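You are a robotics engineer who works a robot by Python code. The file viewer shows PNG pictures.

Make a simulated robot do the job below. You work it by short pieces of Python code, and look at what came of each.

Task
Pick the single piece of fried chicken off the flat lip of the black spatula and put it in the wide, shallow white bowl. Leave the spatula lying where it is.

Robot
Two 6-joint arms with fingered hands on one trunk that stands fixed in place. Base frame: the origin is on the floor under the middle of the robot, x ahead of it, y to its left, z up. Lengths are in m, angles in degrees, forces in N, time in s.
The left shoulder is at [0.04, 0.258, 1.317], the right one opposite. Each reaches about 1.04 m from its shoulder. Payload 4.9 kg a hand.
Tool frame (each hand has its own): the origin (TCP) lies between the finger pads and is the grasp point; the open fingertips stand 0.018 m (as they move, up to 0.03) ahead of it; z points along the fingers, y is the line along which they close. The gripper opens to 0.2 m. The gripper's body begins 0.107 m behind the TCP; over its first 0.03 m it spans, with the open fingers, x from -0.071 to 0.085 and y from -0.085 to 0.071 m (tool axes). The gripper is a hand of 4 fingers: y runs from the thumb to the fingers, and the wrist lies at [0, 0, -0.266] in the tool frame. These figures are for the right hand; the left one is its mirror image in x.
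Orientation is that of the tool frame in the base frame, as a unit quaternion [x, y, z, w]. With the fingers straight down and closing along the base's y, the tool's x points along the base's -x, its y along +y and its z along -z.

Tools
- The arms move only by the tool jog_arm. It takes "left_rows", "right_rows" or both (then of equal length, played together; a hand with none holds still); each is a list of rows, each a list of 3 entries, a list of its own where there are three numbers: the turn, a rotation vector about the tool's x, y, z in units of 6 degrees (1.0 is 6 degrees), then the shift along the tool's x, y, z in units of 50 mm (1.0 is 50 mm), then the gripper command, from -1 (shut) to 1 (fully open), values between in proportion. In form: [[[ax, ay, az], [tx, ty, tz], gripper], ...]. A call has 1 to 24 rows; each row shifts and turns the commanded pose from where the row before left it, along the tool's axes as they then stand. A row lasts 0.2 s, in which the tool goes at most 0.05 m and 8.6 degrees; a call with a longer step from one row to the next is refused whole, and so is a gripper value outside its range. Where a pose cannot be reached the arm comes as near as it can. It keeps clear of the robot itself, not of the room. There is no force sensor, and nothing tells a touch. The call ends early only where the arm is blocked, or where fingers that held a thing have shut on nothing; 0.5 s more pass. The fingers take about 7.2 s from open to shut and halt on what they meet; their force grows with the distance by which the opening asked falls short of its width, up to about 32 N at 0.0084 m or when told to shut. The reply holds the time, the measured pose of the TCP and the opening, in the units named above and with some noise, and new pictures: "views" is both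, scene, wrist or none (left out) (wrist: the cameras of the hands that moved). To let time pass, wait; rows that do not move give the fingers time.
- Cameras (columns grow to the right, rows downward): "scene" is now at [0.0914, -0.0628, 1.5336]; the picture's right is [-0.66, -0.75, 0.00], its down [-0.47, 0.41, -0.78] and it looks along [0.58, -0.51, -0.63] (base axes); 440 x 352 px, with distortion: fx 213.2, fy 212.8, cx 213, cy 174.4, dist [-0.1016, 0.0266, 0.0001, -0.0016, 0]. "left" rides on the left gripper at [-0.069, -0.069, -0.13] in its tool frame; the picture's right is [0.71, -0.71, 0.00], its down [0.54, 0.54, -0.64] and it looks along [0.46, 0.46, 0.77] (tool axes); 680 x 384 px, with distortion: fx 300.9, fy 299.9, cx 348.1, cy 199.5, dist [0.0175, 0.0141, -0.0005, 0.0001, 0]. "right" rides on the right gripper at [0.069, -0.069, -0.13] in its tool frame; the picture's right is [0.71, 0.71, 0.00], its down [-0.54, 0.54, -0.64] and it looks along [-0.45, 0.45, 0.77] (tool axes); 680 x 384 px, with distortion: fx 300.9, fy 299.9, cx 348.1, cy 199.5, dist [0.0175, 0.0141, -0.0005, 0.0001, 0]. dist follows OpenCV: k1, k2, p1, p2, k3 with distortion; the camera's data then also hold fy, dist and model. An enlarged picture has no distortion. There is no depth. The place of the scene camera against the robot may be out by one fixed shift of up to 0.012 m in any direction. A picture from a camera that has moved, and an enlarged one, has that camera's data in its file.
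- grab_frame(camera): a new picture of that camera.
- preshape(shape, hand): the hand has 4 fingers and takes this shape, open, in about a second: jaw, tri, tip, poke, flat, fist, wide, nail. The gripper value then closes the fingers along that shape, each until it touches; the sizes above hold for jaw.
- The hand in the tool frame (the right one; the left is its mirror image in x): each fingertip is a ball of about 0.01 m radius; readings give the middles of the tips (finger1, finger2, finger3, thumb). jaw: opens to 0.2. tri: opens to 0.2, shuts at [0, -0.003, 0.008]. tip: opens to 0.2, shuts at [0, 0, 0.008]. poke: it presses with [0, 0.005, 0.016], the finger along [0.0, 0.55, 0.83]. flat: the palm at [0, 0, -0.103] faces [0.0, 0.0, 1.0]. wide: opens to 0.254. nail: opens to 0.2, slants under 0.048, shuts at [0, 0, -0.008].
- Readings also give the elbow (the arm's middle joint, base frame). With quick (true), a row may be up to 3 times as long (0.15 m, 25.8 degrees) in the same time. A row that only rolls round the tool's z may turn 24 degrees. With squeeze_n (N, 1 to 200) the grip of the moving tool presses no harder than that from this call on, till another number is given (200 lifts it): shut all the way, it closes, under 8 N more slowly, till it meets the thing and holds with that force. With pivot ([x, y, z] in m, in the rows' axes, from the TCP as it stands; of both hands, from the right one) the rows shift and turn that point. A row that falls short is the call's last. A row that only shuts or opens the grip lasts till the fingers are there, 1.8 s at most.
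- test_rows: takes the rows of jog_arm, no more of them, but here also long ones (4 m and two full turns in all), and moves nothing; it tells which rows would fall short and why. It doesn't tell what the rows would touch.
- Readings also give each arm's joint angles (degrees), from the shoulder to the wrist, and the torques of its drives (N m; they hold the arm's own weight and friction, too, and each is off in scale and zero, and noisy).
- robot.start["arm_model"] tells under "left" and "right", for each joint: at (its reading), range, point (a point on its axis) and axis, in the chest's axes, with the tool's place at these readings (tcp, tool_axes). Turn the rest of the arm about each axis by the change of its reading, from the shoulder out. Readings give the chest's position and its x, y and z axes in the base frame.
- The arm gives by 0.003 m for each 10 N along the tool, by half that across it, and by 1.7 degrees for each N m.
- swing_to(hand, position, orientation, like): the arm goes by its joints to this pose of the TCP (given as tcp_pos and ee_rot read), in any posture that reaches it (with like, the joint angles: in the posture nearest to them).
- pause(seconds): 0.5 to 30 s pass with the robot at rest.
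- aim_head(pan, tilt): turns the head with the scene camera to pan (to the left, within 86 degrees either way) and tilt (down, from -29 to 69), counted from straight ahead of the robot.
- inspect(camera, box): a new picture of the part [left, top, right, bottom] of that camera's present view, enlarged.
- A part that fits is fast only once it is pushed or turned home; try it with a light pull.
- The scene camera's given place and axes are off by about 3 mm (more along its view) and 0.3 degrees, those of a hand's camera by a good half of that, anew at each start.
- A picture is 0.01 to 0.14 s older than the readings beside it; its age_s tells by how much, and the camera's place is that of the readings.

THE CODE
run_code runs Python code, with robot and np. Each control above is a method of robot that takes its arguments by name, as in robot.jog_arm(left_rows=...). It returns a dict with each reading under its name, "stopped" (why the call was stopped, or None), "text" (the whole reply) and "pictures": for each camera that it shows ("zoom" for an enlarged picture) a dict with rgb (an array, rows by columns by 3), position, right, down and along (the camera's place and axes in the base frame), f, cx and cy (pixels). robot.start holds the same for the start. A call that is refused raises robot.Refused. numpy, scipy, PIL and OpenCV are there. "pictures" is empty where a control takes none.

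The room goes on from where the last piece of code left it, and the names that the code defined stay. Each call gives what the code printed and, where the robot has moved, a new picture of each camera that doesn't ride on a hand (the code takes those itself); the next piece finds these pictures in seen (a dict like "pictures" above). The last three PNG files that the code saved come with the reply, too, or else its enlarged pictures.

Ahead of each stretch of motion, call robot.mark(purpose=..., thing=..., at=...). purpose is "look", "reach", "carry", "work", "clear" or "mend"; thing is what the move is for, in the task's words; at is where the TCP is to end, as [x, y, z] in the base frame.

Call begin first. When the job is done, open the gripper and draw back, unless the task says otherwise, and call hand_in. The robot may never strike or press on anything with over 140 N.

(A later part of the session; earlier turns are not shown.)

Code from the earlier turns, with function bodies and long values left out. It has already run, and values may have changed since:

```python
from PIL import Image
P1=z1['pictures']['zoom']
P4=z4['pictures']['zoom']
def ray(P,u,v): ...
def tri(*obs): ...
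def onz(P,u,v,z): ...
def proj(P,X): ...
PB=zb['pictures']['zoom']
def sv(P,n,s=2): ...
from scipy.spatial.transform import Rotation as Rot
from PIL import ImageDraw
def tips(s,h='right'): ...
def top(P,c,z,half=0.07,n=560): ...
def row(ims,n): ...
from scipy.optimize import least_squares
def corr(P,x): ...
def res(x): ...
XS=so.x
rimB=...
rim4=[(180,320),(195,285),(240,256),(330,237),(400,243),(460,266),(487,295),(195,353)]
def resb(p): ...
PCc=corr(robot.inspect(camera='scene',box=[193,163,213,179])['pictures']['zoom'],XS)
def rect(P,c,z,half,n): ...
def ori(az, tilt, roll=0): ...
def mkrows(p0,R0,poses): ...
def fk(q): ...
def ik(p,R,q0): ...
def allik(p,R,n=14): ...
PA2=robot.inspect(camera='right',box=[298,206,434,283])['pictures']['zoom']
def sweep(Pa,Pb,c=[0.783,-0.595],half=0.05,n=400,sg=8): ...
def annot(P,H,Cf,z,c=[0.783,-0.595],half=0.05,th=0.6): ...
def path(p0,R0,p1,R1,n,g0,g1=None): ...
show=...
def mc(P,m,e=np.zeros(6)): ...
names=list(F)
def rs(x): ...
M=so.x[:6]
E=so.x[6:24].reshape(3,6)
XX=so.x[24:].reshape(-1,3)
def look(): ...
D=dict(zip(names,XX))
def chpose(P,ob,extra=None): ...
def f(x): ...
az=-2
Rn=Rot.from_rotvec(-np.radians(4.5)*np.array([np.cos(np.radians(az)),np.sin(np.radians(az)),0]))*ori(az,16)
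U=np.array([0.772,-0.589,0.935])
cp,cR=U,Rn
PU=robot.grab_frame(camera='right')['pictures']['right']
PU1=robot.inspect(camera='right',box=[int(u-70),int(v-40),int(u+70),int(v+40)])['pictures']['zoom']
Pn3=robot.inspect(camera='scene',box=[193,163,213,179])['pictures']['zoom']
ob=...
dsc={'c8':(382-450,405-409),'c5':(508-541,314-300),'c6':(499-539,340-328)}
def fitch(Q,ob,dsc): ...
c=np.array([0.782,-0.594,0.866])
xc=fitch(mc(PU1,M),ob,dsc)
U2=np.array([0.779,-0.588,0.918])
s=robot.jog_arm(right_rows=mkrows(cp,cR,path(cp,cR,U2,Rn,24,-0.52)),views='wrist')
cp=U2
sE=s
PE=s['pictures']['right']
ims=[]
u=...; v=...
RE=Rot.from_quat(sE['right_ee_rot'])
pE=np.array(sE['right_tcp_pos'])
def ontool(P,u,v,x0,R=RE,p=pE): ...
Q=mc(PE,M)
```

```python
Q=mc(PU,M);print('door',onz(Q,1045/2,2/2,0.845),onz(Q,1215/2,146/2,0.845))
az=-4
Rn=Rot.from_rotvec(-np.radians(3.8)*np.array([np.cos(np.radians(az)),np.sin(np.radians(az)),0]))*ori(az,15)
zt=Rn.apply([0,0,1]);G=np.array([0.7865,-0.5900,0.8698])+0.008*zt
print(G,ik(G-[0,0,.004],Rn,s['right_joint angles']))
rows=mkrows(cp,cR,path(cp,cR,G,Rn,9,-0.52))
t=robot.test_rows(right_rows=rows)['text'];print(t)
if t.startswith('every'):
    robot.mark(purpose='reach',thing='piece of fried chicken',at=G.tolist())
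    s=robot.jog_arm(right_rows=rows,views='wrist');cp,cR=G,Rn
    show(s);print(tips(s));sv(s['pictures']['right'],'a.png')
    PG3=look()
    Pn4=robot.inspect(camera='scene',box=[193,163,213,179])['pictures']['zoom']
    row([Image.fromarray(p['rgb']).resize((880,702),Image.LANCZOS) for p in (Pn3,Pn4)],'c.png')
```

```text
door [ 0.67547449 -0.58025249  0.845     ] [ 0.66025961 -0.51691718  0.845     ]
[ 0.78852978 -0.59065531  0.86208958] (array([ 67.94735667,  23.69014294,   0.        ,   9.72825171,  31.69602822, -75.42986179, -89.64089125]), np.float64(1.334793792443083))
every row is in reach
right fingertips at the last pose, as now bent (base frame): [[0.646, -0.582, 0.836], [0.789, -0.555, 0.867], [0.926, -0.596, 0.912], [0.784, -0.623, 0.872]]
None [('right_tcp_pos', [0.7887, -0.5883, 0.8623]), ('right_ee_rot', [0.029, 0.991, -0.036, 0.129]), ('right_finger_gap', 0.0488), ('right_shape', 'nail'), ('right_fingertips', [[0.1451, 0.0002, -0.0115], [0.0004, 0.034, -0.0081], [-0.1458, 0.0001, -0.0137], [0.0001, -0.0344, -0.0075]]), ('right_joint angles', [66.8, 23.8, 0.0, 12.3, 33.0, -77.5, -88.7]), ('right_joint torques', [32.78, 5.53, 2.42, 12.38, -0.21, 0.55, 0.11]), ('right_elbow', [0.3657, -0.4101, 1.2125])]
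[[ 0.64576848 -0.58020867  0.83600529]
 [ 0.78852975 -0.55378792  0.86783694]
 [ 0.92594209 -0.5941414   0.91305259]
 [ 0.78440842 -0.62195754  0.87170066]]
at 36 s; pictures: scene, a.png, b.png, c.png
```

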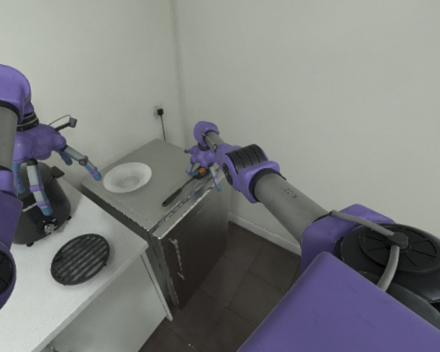

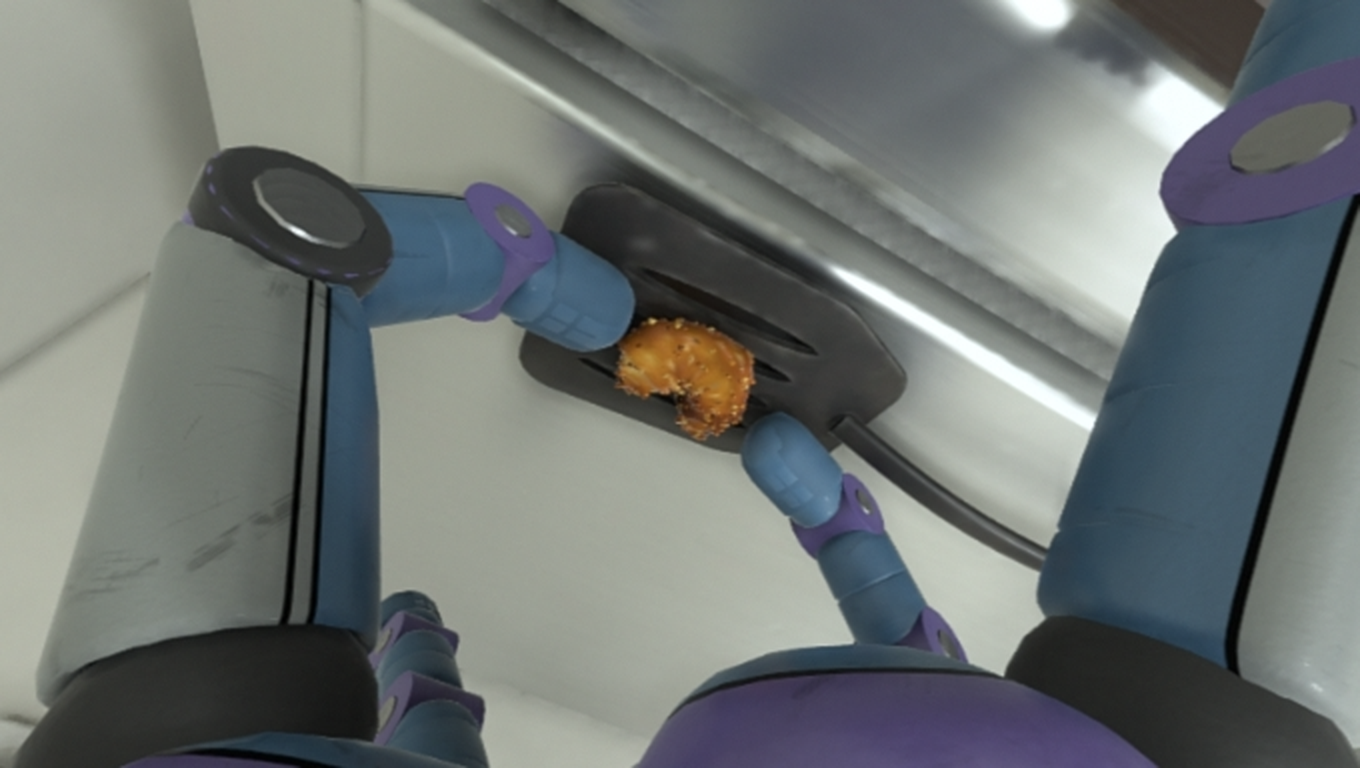

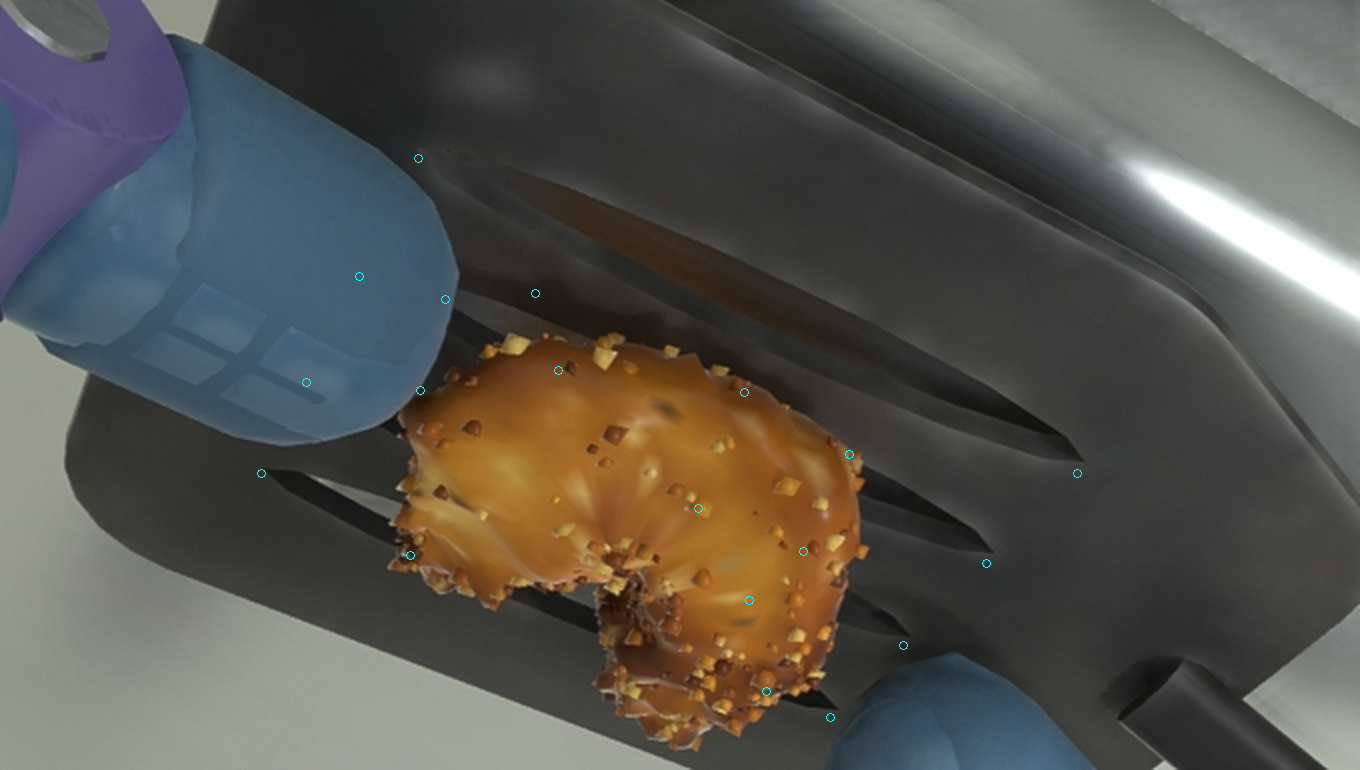

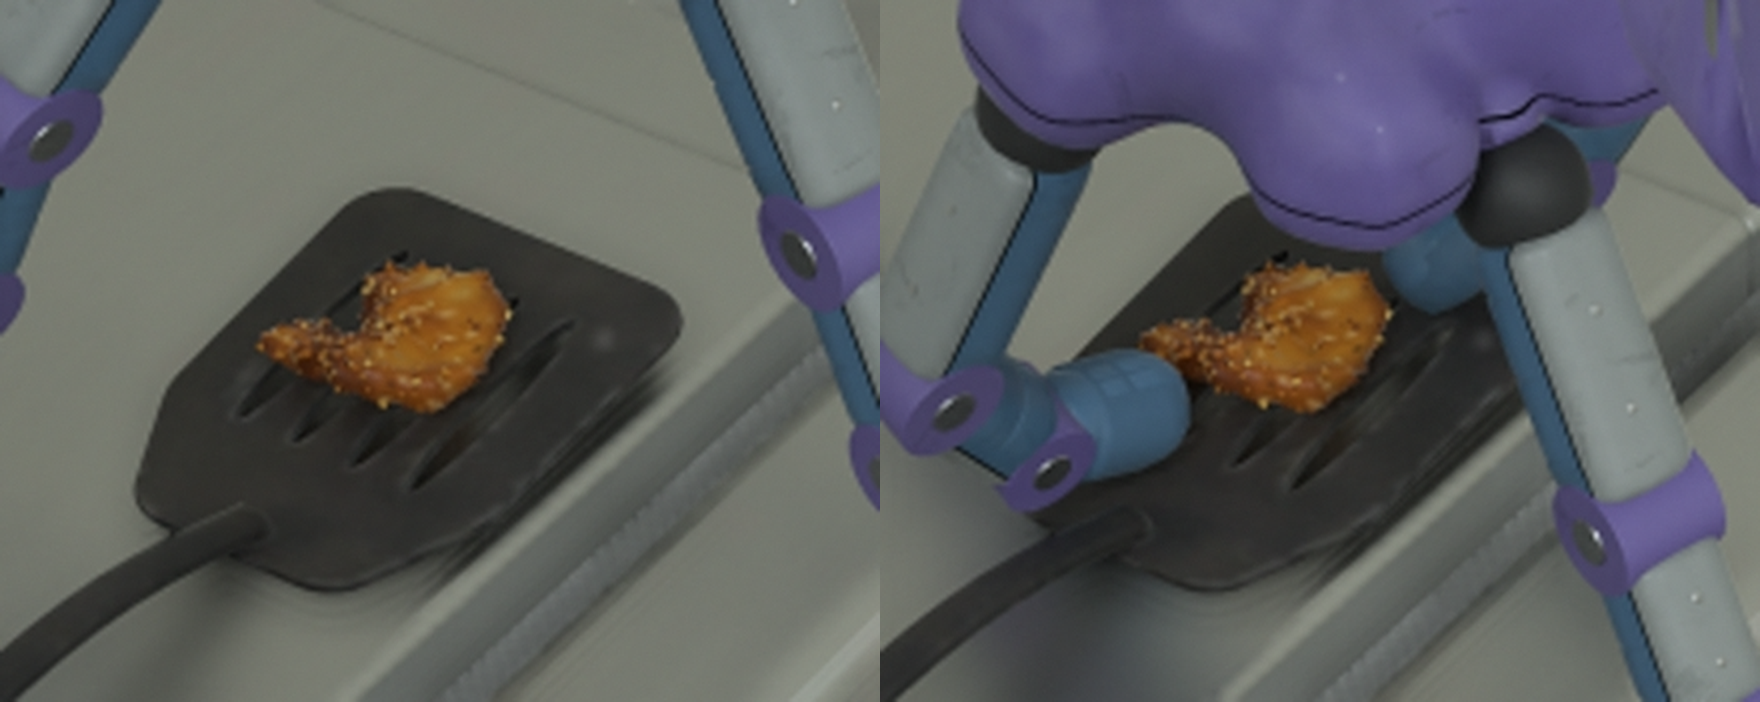

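```python
def nailpose(b,az=-4,tilt=16.5,roll=3.8):
    R=Rot.from_rotvec(-np.radians(roll)*np.array([np.cos(np.radians(az)),np.sin(np.radians(az)),0]))*ori(az,tilt)
    return np.array(b)+0.008*R.apply([0,0,1]),R
G,Rn=nailpose([0.7865,-0.5910,0.8668])
rows=mkrows(cp,cR,path(cp,cR,G,Rn,3,-0.52))
s=robot.jog_arm(right_rows=rows,views='wrist');cp,cR=G,Rn
show(s);print(G,tips(s))
def look():
    P=robot.inspect(camera='right',box=[240,115,450,250])['pictures']['zoom']
    im=Image.fromarray(P['rgb']);im=im.resize((im.width*2,im.height*2),Image.LANCZOS);d=ImageDraw.Draw(im)
    for X in XX[:8]:
        cc=proj(mc(P,M),X)*2+.5;d.ellipse([cc[0]-4,cc[1]-4,cc[0]+4,cc[1]+4],outline='cyan')
    im.save('a.png')
    Pn4=robot.inspect(camera='scene',box=[193,163,213,179])['pictures']['zoom']
    row([Image.fromarray(p['rgb']).resize((880,702),Image.LANCZOS) for p in (Pn3,Pn4)],'b.png')
    Pw=robot.inspect(camera='scene',box=[90,130,240,250])['pictures']['zoom']
    row([Image.fromarray(p['rgb']).resize((880,702),Image.LANCZOS) for p in (P1,Pw)],'c.png')
    return P
PG4=look()
```

```text
None [('right_tcp_pos', [0.7884, -0.5897, 0.8589]), ('right_ee_rot', [0.031, 0.989, -0.038, 0.141]), ('right_finger_gap', 0.0479), ('right_shape', 'nail'), ('right_fingertips', [[0.1451, 0.0002, -0.0115], [0.0004, 0.034, -0.0081], [-0.1458, 0.0001, -0.0137], [0.0001, -0.0334, -0.0071]]), ('right_joint angles', [62.1, 24.2, 0.0, 19.9, 35.8, -79.8, -87.1]), ('right_joint torques', [32.3, 7.52, 1.2, 12.57, -0.13, 0.48, 0.13]), ('right_elbow', [0.3557, -0.4077, 1.184])]
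[ 0.78873113 -0.59166561  0.85914631] [[ 0.64618135 -0.58119707  0.82910309]
 [ 0.78822575 -0.55516388  0.86428479]
 [ 0.92434506 -0.59582621  0.91299944]
 [ 0.78393656 -0.62233886  0.86788679]]
at 37 s; pictures: scene, a.png, b.png, c.png
```

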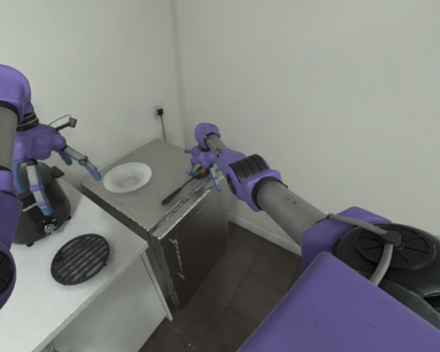

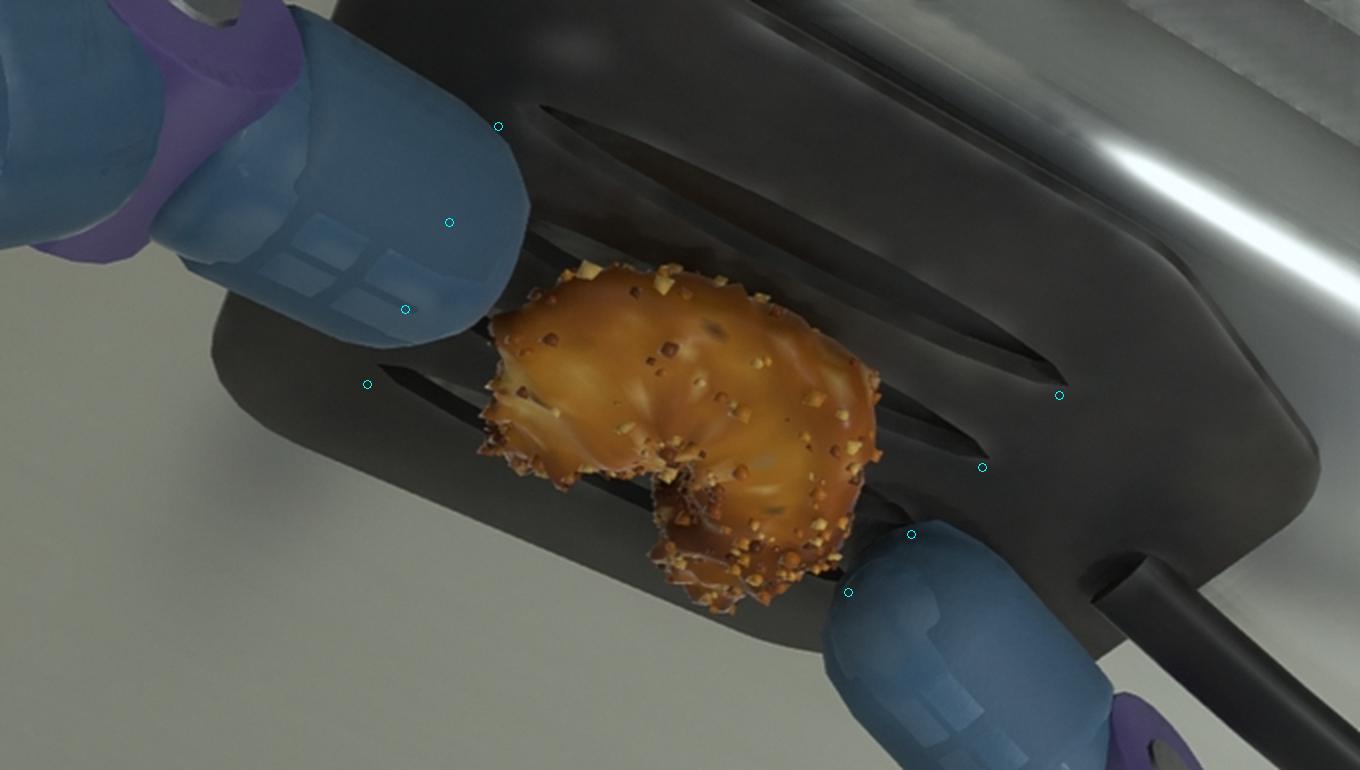

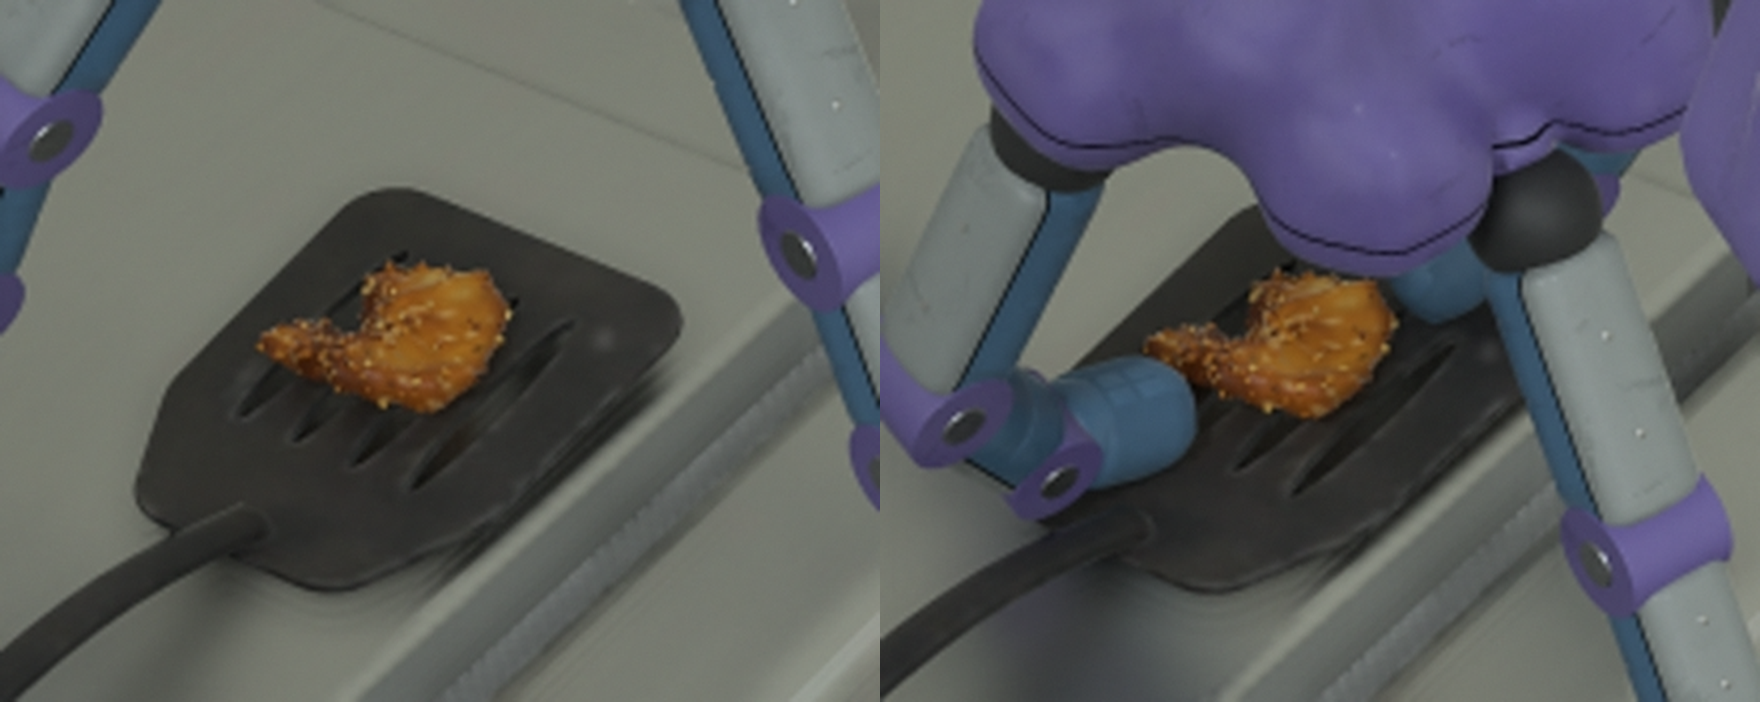

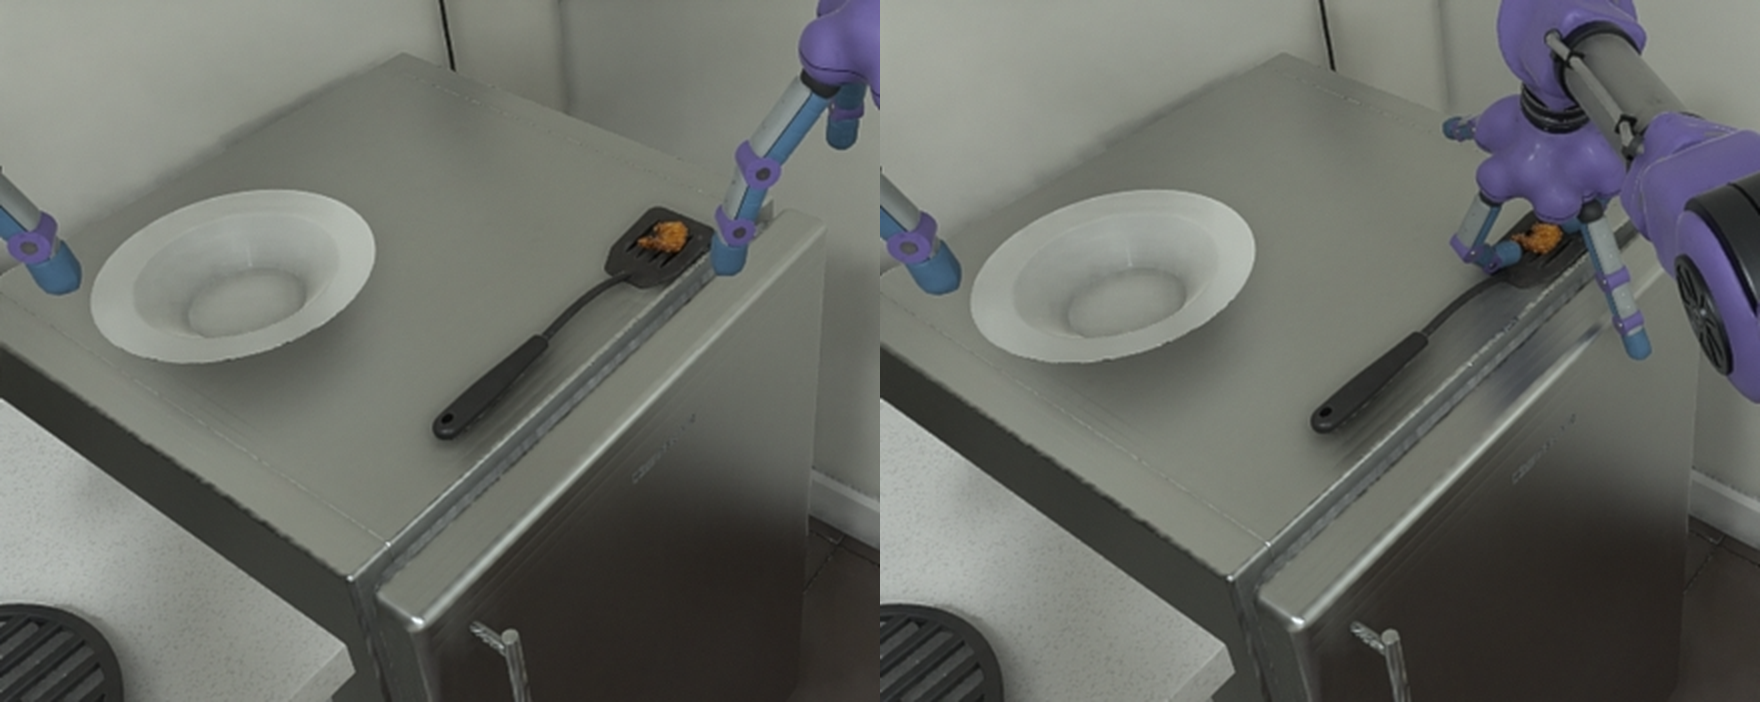

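```python
G,Rn=nailpose([0.787,-0.5912,0.8663],roll=4.6)
rows=mkrows(cp,cR,[(G,Rn,-0.52)])+[[[0,0,0],[0,0,0],-1]]*4
s=robot.jog_arm(right_rows=rows,squeeze_n=5,views='wrist');cp,cR=G,Rn
show(s);print(G,tips(s));PG5=look()
```

```text
None [('right_tcp_pos', [0.7874, -0.5909, 0.8596]), ('right_ee_rot', [0.03, 0.989, -0.043, 0.14]), ('right_finger_gap', 0.0313), ('right_shape', 'nail'), ('right_fingertips', [[0.1339, -0.0002, -0.0029], [0.0003, 0.0243, -0.0095], [-0.1321, -0.0006, -0.0015], [-0.0001, -0.0255, -0.0078]]), ('right_joint angles', [61.3, 24.1, 0.0, 21.1, 35.3, -80.3, -86.4]), ('right_joint torques', [33.13, 5.6, 1.09, 12.37, -0.03, 1.06, 0.16]), ('right_elbow', [0.3539, -0.41, 1.1836])]
[ 0.78922368 -0.59197217  0.85865415] [[ 0.65817784 -0.58449752  0.82498351]
 [ 0.78624101 -0.56583196  0.86674703]
 [ 0.91363232 -0.59760198  0.89798626]
 [ 0.78353772 -0.615536    0.86904725]]
at 39 s; pictures: scene, a.png, b.png, c.png
```

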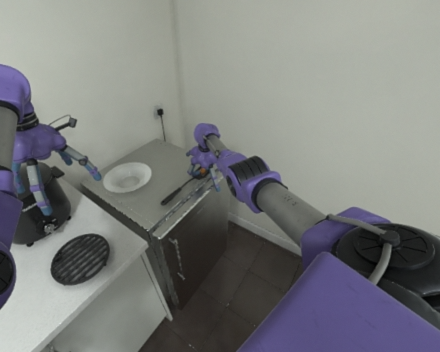

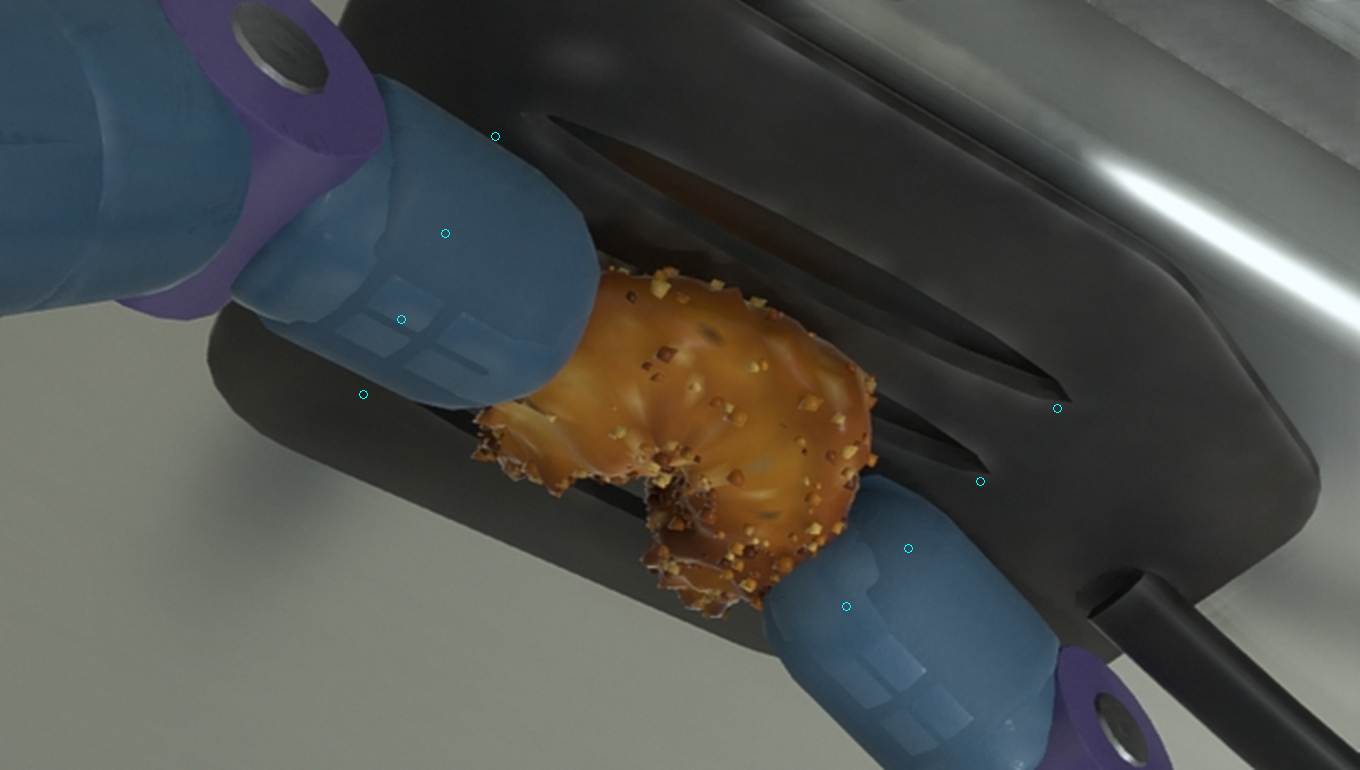

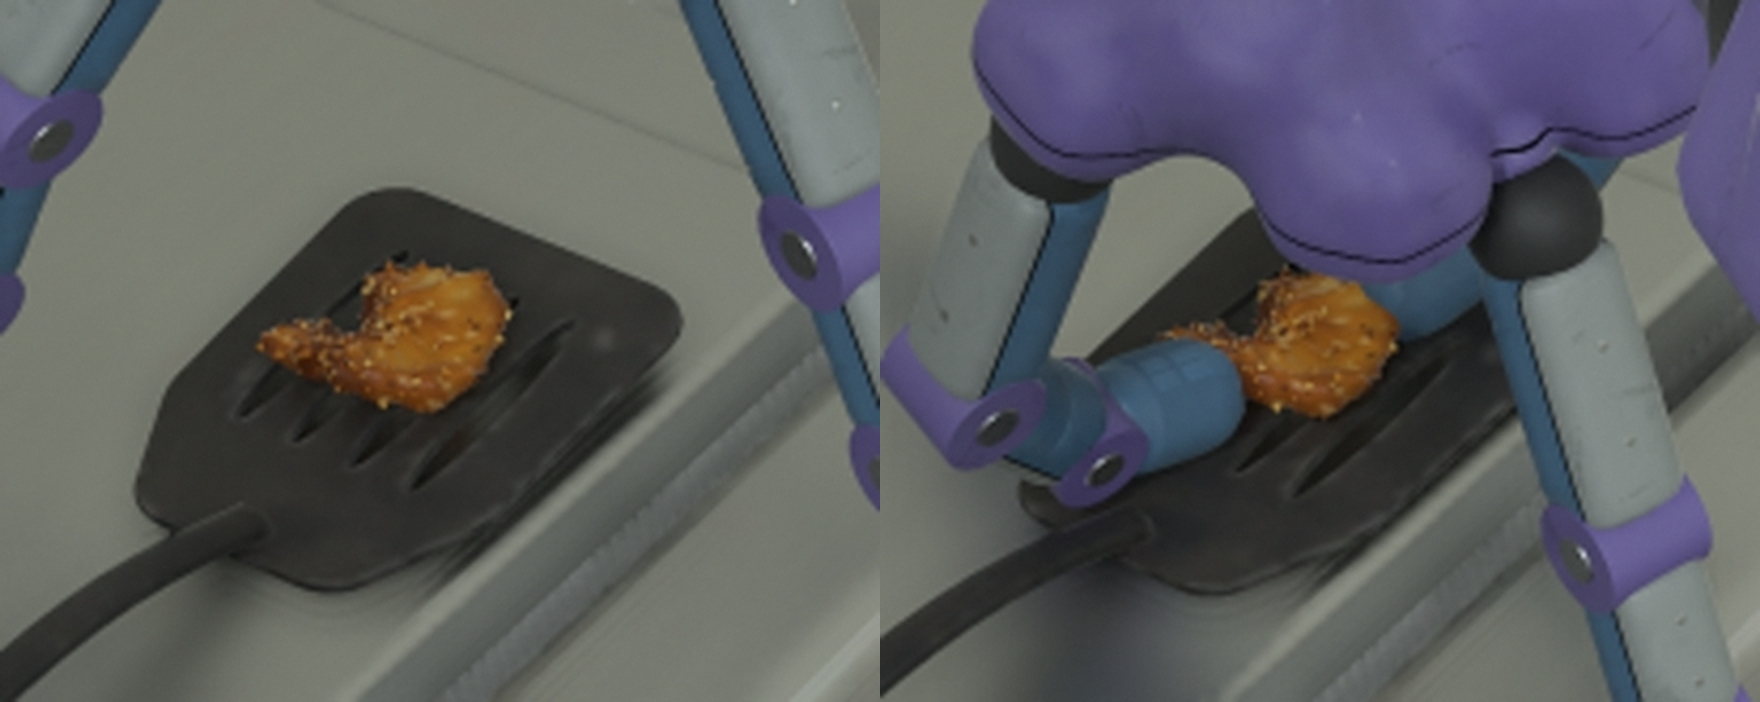

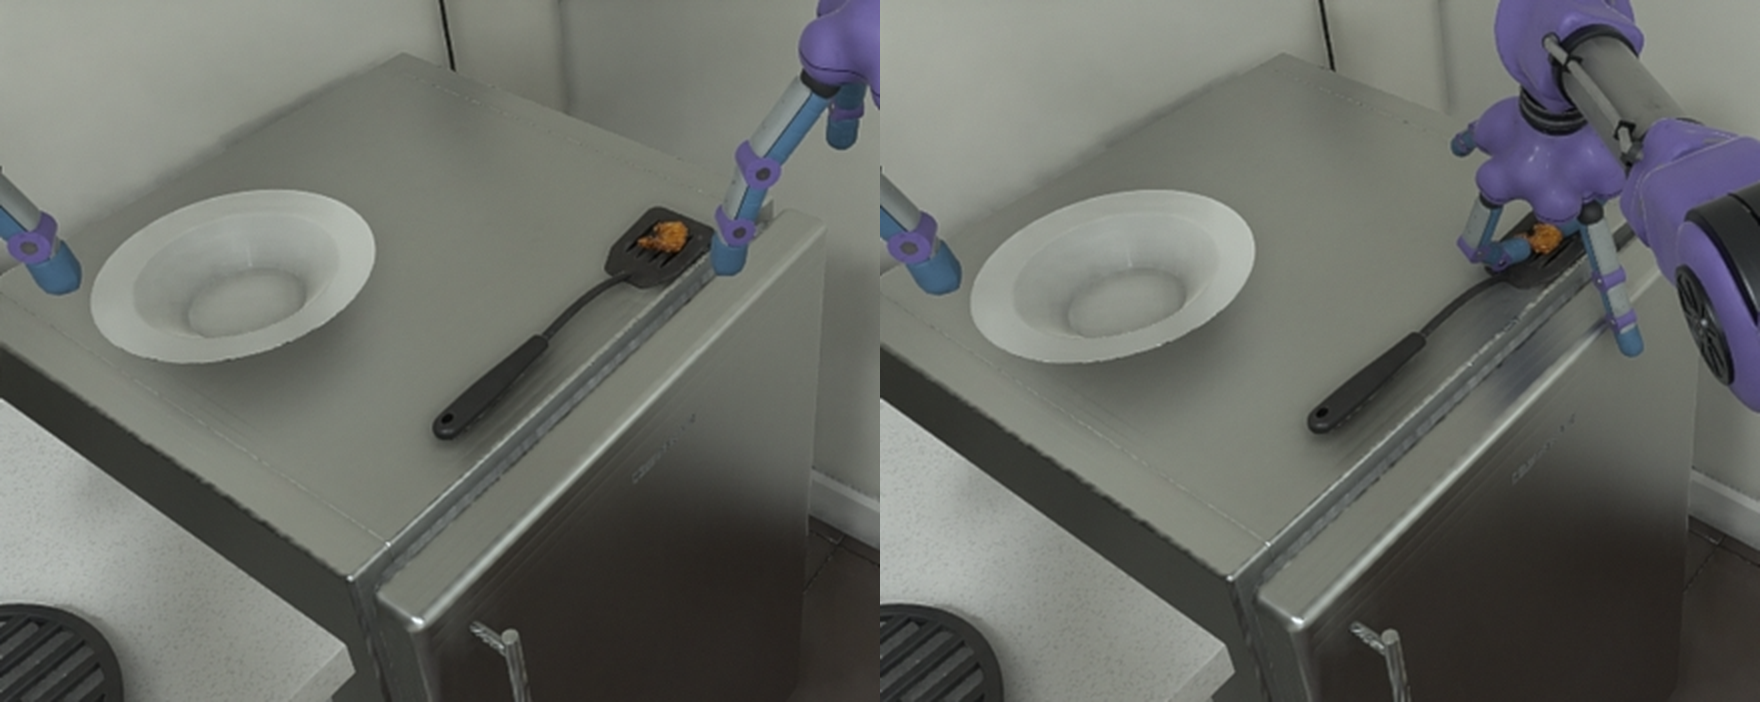

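```python
sF=s
robot.mark(purpose='carry',thing='piece of fried chicken',at=[0.955,-0.272,0.885])
L=cp+np.array([-0.002,0,0.03])
s=robot.jog_arm(right_rows=mkrows(cp,cR,path(cp,cR,L,cR,7,-1)),views='wrist');cp=L
show(s);print(s['t'],tips(s));PG6=look()
sv(robot.inspect(camera='scene',box=[184,154,220,183])['pictures']['zoom'],'b.png')
```

```text
None [('right_tcp_pos', [0.7874, -0.5911, 0.8882]), ('right_ee_rot', [0.029, 0.989, -0.044, 0.141]), ('right_finger_gap', 0.0306), ('right_shape', 'nail'), ('right_fingertips', [[0.1363, 0.0004, -0.0042], [0.0001, 0.0242, -0.0076], [-0.1315, -0.0002, -0.0024], [-0.0001, -0.0255, -0.0078]]), ('right_joint angles', [57.9, 24.9, 0.0, 31.1, 39.6, -88.5, -81.9]), ('right_joint torques', [32.34, 8.14, 1.28, 13.36, -0.1, 0.61, 0.01]), ('right_elbow', [0.344, -0.4176, 1.1674])]
40.5 [[ 0.65561256 -0.58418019  0.85385359]
 [ 0.78689267 -0.56630678  0.89353374]
 [ 0.9127777  -0.59697741  0.92749298]
 [ 0.78356429 -0.61572092  0.89769725]]
at 40 s; pictures: scene, a.png, c.png, b.png
```

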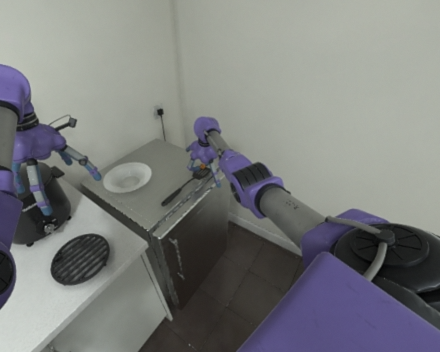

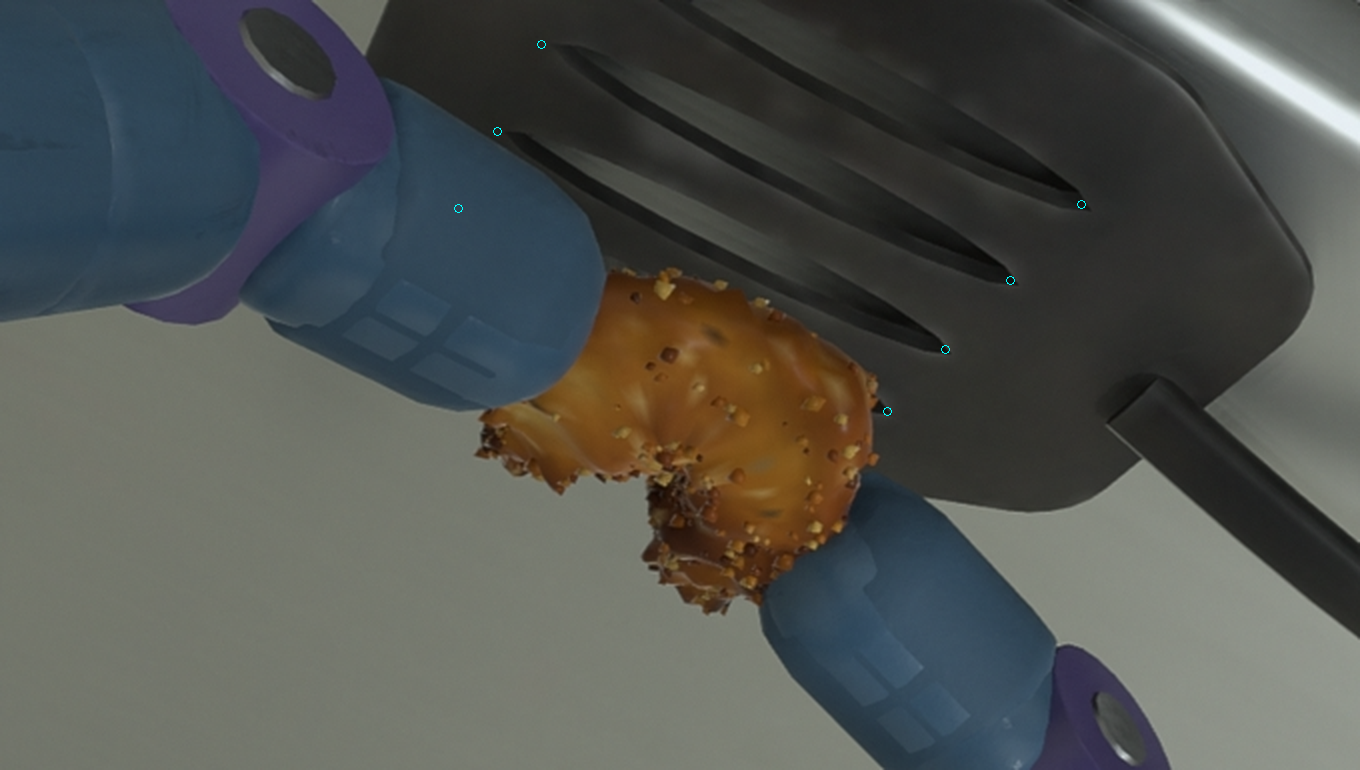

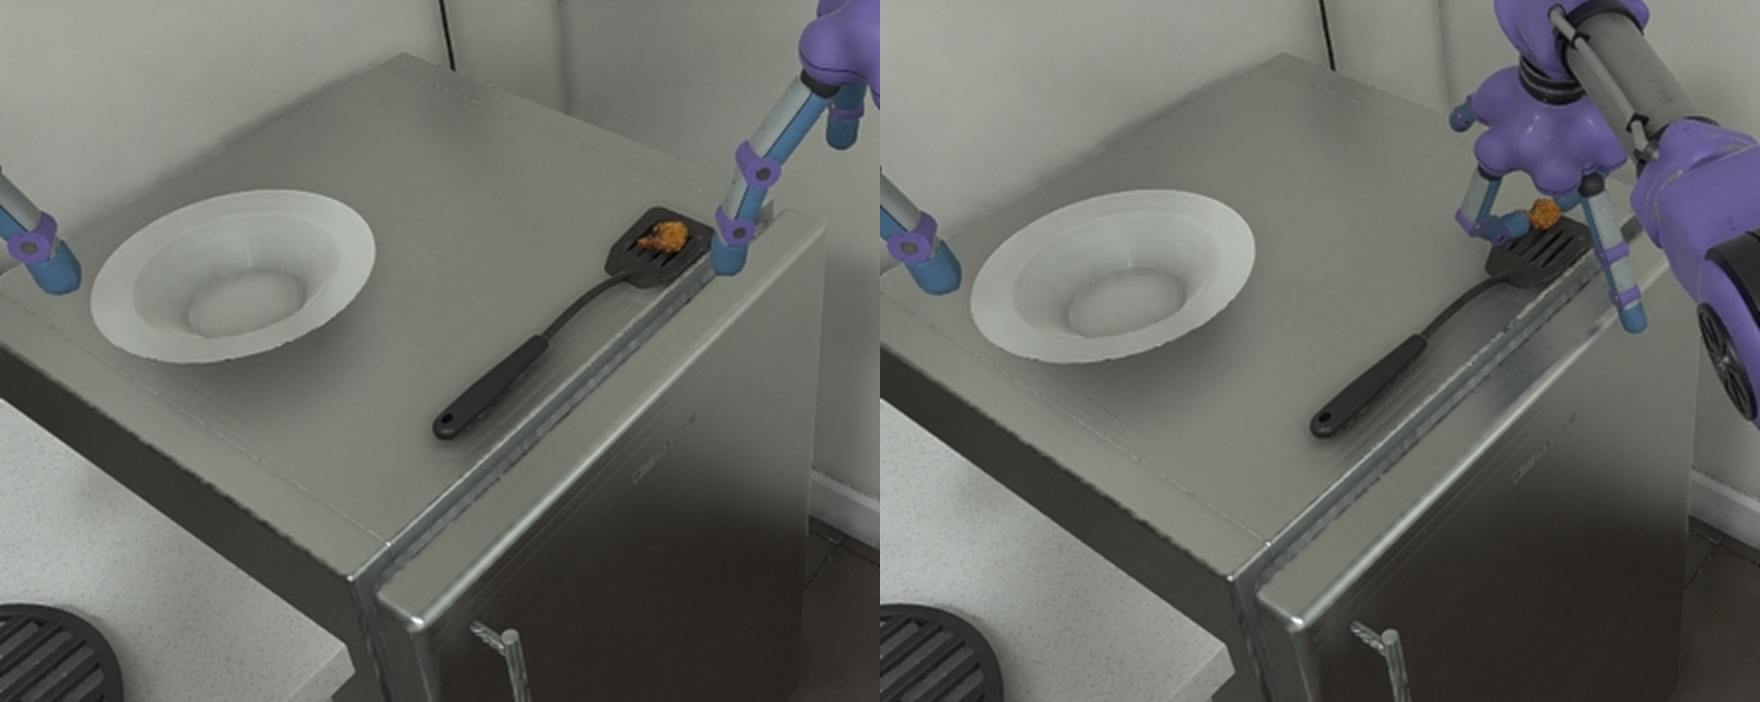

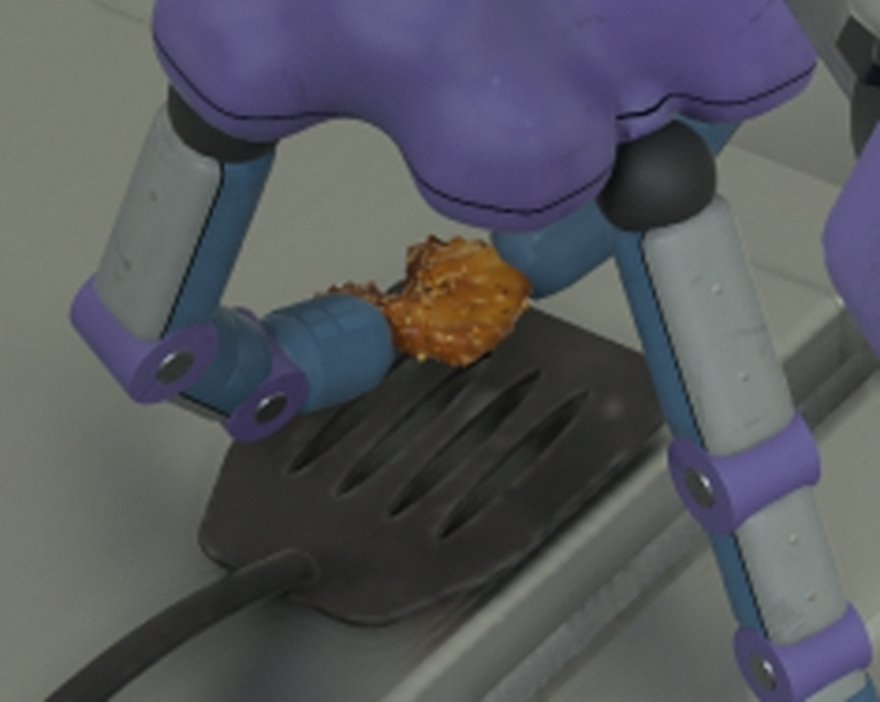

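```python
QA=mc(PA2,M,E[1]);QS=corr(PB,XS)
def circ(sets,p0,fixc=None):
    def f(p):
        r=[]
        for P,pts in sets:
            for u,v in pts:r.append(np.linalg.norm(onz(P,u,v,p[2])[:2]-p[:2])-p[3])
        if fixc is not None:r+=list((p[:2]-fixc)*3)
        return r
    so=least_squares(f,p0);print(so.x.round(4),np.abs(so.fun).max().round(4));return so.x
h=lambda L:np.array(L)/2-.25
o=circ([(QA,h([(105,275),(150,185),(260,130),(420,109),(600,121),(800,166),(1000,254),(1160,367),(1240,510),(1190,615),(1060,672),(900,686),(700,665),(500,613),(300,520),(160,390)])),(QS,rimB),(mc(P4,M,E[0]),rim4)],[0.96,-0.27,0.89,0.11])
i_=circ([(QA,h([(255,295),(300,235),(470,191),(620,199),(800,247),(950,325),(1060,425),(1086,495),(1020,575),(820,609),(600,575)])),(QS,h([(178,400),(230,300),(400,213),(520,200),(640,240),(676,310),(590,435),(470,490),(350,508),(230,482)]))],[0.96,-0.27,0.89,0.08],o[:2])
f_=circ([(QA,h([(465,230),(490,280),(560,327),(680,372),(780,386),(880,370),(925,330)])),(QS,h([(310,455),(340,395),(420,347),(500,335),(570,352),(598,400),(340,500)]))],[0.96,-0.27,0.855,0.05],o[:2])
BC=o[:2]
prof=np.array([(0,f_[2]),(f_[3]-0.004,f_[2]),(f_[3]+0.003,f_[2]+0.004),((f_[3]+i_[3])/2,(f_[2]+i_[2])/2+0.004),(i_[3],i_[2]),(o[3],o[2])])
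def dist_bowl(X):
    rz=np.c_[np.linalg.norm(X[:,:2]-BC,axis=1),X[:,2]];d=np.full(len(X),9.)
    for a,b in zip(prof[:-1],prof[1:]):
        t=np.clip((rz-a)@(b-a)/((b-a)@(b-a)),0,1);d=np.minimum(d,np.linalg.norm(rz-a-t[:,None]*(b-a),axis=1))
    ins=(rz[:,0]<o[3])&(rz[:,1]<np.interp(rz[:,0],prof[:,0],prof[:,1]))
    return np.minimum(np.where(ins,-d,d),X[:,2]-0.852)
def chain(pts):
    pts=np.array(pts);return np.vstack([np.linspace(a,b,8) for a,b in zip(pts[:-1],pts[1:])])
HB=[]
for sg in(1,-1):
    HB.append(chain([(0,sg*.025,-.008,.011),(0,sg*.05,-.021,.0135),(0,sg*.073,-.054,.015),(0,sg*.052,-.12,.016)]))
    HB.append(chain([(0,sg*.034,-.008,.011),(0,sg*.0585,-.021,.0135),(0,sg*.079,-.055,.015),(0,sg*.052,-.12,.016)]))
    HB.append(chain([(sg*.130,0,-.001,.012),(sg*.1,0,-.06,.015),(sg*.052,0,-.12,.016)]))
    HB.append(chain([(sg*.146,0,-.012,.012),(sg*.105,0,-.07,.015),(sg*.052,0,-.12,.016)]))
HB.append(np.array([(0.069,-0.069,-0.13,0.03),(0,0,-0.15,0.08),(0.012,0,-0.011,.007),(-0.016,0.013,-0.003,.006),(-0.016,-0.012,-0.003,.006)]))
HB=np.vstack(HB)
def clear(p,R):return dist_bowl(R.apply(HB[:,:3])+p)-HB[:,3]
from scipy.optimize import minimize
SH=np.array([0.04,-0.2585,1.3166])
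for ro in(45,60,70,80,-90):
    def un(x):return x[:3]/100,ori(x[3]*10,x[4]*10,ro)
    ch=lambda x:un(x)[0]+un(x)[1].apply([0,0,-0.007])
    cons=[{'type':'ineq','fun':lambda x:(clear(*un(x))-0.005)*100},{'type':'ineq','fun':lambda x:(0.769-np.linalg.norm(un(x)[0]+un(x)[1].apply([0,0,-0.266])-SH))*100},{'type':'ineq','fun':lambda x:(0.03-np.linalg.norm(ch(x)[:2]-BC))*100}]
    so=minimize(lambda x:ch(x)[2]*100,[95.5,-27,91,0,4.2],constraints=cons,method='SLSQP');p,R=un(so.x)
    print(ro,so.success,so.x.round(2),ch(so.x).round(4),clear(p,R).min().round(4),ik(p,R,[60,1,0,20,12,-42,-90-ro]))
```

```text
[ 0.9609 -0.2698  0.8964  0.115 ] 0.0043
[ 0.9609 -0.2699  0.8932  0.0842] 0.0019
[ 0.9613 -0.2699  0.8574  0.0494] 0.003
45 True [ 93.48 -26.94  91.87  -0.07   3.33] [ 0.9309 -0.2694  0.9245] 0.005 (array([  65.38143614,    0.69857347,    0.        ,   22.09304366,   17.42051325,  -63.41167305, -117.7569166 ]), np.float64(1.1056269021970798e-12))
60 True [ 94.94 -29.6   91.87  -0.98   3.89] [ 0.9451 -0.2952  0.9242] 0.005 (array([  64.24035174,    0.69705505,    0.        ,   22.06656609,    7.53022101,  -56.11019439, -122.77344635]), np.float64(8.412961752928092e-13))
70 True [ 95.21 -29.75  92.3   -1.02   3.95] [ 0.9477 -0.2967  0.9284] 0.005 (array([  64.41895365,    0.69736623,    0.        ,   22.06715668,    6.8950729 ,  -55.62421274, -132.31373411]), np.float64(1.4430016722489475e-12))
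80 True [ 95.63 -29.01  92.62  -0.75   4.03] [ 0.9518 -0.2895  0.9315] 0.005 (array([  64.48541127,    0.69728664,    0.        ,   22.06638598,    8.59160366,  -54.37865647, -146.12641477]), np.float64(1.3113863300916725e-12))
-90 True [ 95.89 -26.97  92.74  -0.07   4.06] [ 0.9544 -0.2697  0.9327] 0.005 (array([ 64.50603422,   0.69864034,   0.        ,  22.06402128,  14.42626228, -53.59587432,  14.25726698]), np.float64(4.315277979375806e-13))
at 40 s; pictures: none, as the robot has not moved
```

```python
HB=[]
for sg in(1,-1):
    HB.append(chain([(0,sg*.025,-.008,.0105),(0,sg*.05,-.021,.0125),(0,sg*.072,-.054,.014),(0,sg*.052,-.12,.016)]))
    HB.append(chain([(0,sg*.032,-.008,.0105),(0,sg*.0565,-.021,.0125),(0,sg*.077,-.055,.014),(0,sg*.052,-.12,.016)]))
    HB.append(chain([(sg*.130,0,-.001,.011),(sg*.1,0,-.06,.014),(sg*.052,0,-.12,.016)]))
    HB.append(chain([(sg*.146,0,-.012,.011),(sg*.105,0,-.07,.014),(sg*.052,0,-.12,.016)]))
HB.append(np.array([(0.069,-0.069,-0.13,0.03),(0,0,-0.15,0.08),(0.012,0,-0.011,.007),(-0.016,0.013,-0.003,.006),(-0.016,-0.012,-0.003,.006)]))
HB=np.vstack(HB);sol={}
for rm in(0.035,0.05,0.06):
  for ro in(-60,-45,-30,20,30,45,60):
    def un(x):return x[:3]/100,ori(x[3]*10,x[4]*10,ro)
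    ch=lambda x:un(x)[0]+un(x)[1].apply([0,0,-0.007])
    cons=[{'type':'ineq','fun':lambda x:(clear(*un(x))-0.004)*100},{'type':'ineq','fun':lambda x:(0.7715-np.linalg.norm(un(x)[0]+un(x)[1].apply([0,0,-0.266])-SH))*100},{'type':'ineq','fun':lambda x:(rm-np.linalg.norm(ch(x)[:2]-BC))*100}]
    so=minimize(lambda x:ch(x)[2]*100,[93.5,-27,92,0,3.4],constraints=cons,method='SLSQP');p,R=un(so.x);sol[rm,ro]=(p,R)
    cl=clear(p,R);print(rm,ro,so.success,so.x.round(2),ch(so.x).round(4),HB[cl<0.0043][:,:3].round(3).tolist())
print('table',tri((corr(P1,XS),388/2,545/2),(mc(P4,M,E[0]),583,13)))
```

```text
0.035 -60 True [ 93.03 -26.25  91.74   0.21   3.13] [ 0.9267 -0.2627  0.9234] [[0.0, -0.056, -0.021], [0.0, -0.056, -0.021]]
0.035 -45 True [ 92.96 -26.94  91.4   -0.07   3.13] [ 0.9259 -0.2693  0.9199] [[0.13, 0.0, -0.001]]
0.035 -30 True [ 92.95 -26.94  92.36  -0.07   3.07] [ 0.9259 -0.2693  0.9296] [[0.13, 0.0, -0.001]]
0.035 20 True [ 92.95 -26.94  92.8   -0.07   3.04] [ 0.9259 -0.2693  0.934 ] [[0.13, 0.0, -0.001]]
0.035 30 True [ 92.95 -26.94  92.36  -0.07   3.07] [ 0.9259 -0.2693  0.9296] [[0.13, 0.0, -0.001]]
0.035 45 True [ 92.96 -26.94  91.4   -0.07   3.13] [ 0.9259 -0.2693  0.9199] [[0.13, 0.0, -0.001]]
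0.035 60 True [ 93.01 -27.63  91.74  -0.35   3.13] [ 0.9265 -0.276   0.9234] [[0.0, 0.056, -0.021], [0.0, 0.056, -0.021]]
0.05 -60 True [ 91.5  -26.03  91.51   0.35   2.72] [ 0.9118 -0.2605  0.9213] [[0.0, -0.056, -0.021], [0.0, -0.056, -0.021]]
0.05 -45 True [ 91.68 -25.36  91.06   0.65   2.81] [ 0.9135 -0.254   0.9168] [[0.0, -0.053, -0.019], [0.0, -0.056, -0.021], [0.0, -0.056, -0.021]]
0.05 -30 True [ 91.41 -26.92  91.69  -0.07   2.68] [ 0.9109 -0.2691  0.9231] [[0.13, 0.0, -0.001]]
0.05 20 True [ 91.41 -26.92  92.07  -0.07   2.66] [ 0.9109 -0.2691  0.927 ] [[0.13, 0.0, -0.001]]
0.05 30 True [ 91.41 -26.92  91.69  -0.07   2.68] [ 0.9109 -0.2691  0.9231] [[0.13, 0.0, -0.001]]
0.05 45 True [ 91.64 -28.49  91.06  -0.79   2.81] [ 0.9131 -0.2844  0.9168] [[0.0, 0.053, -0.019], [0.0, 0.056, -0.021], [0.0, 0.056, -0.021]]
0.05 60 True [ 91.48 -27.81  91.51  -0.49   2.72] [ 0.9116 -0.2778  0.9213] [[0.0, 0.056, -0.021], [0.0, 0.056, -0.021]]
0.06 -60 True [ 90.48 -25.9   91.36   0.45   2.46] [ 0.9019 -0.2592  0.92  ] [[0.0, -0.053, -0.019], [0.0, -0.056, -0.021], [0.0, -0.056, -0.021]]
0.06 -45 True [ 90.67 -25.13  90.94   0.82   2.56] [ 0.9037 -0.2517  0.9157] [[0.0, -0.039, -0.012], [0.0, -0.042, -0.014], [0.0, -0.046, -0.015], [0.0, -0.05, -0.017], [0.0, -0.053, -0.019], [0.0, -0.056, -0.021], [0.0, -0.056, -0.021]]
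0.06 -30 True [ 90.38 -26.91  91.25  -0.07   2.43] [ 0.9009 -0.269   0.9188] [[0.13, 0.0, -0.001]]
0.06 20 True [ 90.38 -26.91  91.6   -0.07   2.41] [ 0.9009 -0.269   0.9224] [[0.13, 0.0, -0.001]]
0.06 30 True [ 90.38 -26.91  91.25  -0.07   2.43] [ 0.9009 -0.269   0.9188] [[0.13, 0.0, -0.001]]
0.06 45 True [ 90.63 -28.69  90.94  -0.96   2.56] [ 0.9033 -0.2864  0.9157] [[0.0, 0.039, -0.012], [0.0, 0.042, -0.014], [0.0, 0.046, -0.015], [0.0, 0.05, -0.017], [0.0, 0.053, -0.019], [0.0, 0.056, -0.021], [0.0, 0.056, -0.021]]
0.06 60 True [ 90.45 -27.92  91.36  -0.59   2.46] [ 0.9016 -0.2789  0.92  ] [[0.0, 0.053, -0.019], [0.0, 0.056, -0.021], [0.0, 0.056, -0.021]]
table (array([ 0.6565, -0.236 ,  0.848 ]), [0.0001, 0.0001])
at 40 s; pictures: none, as the robot has not moved
```

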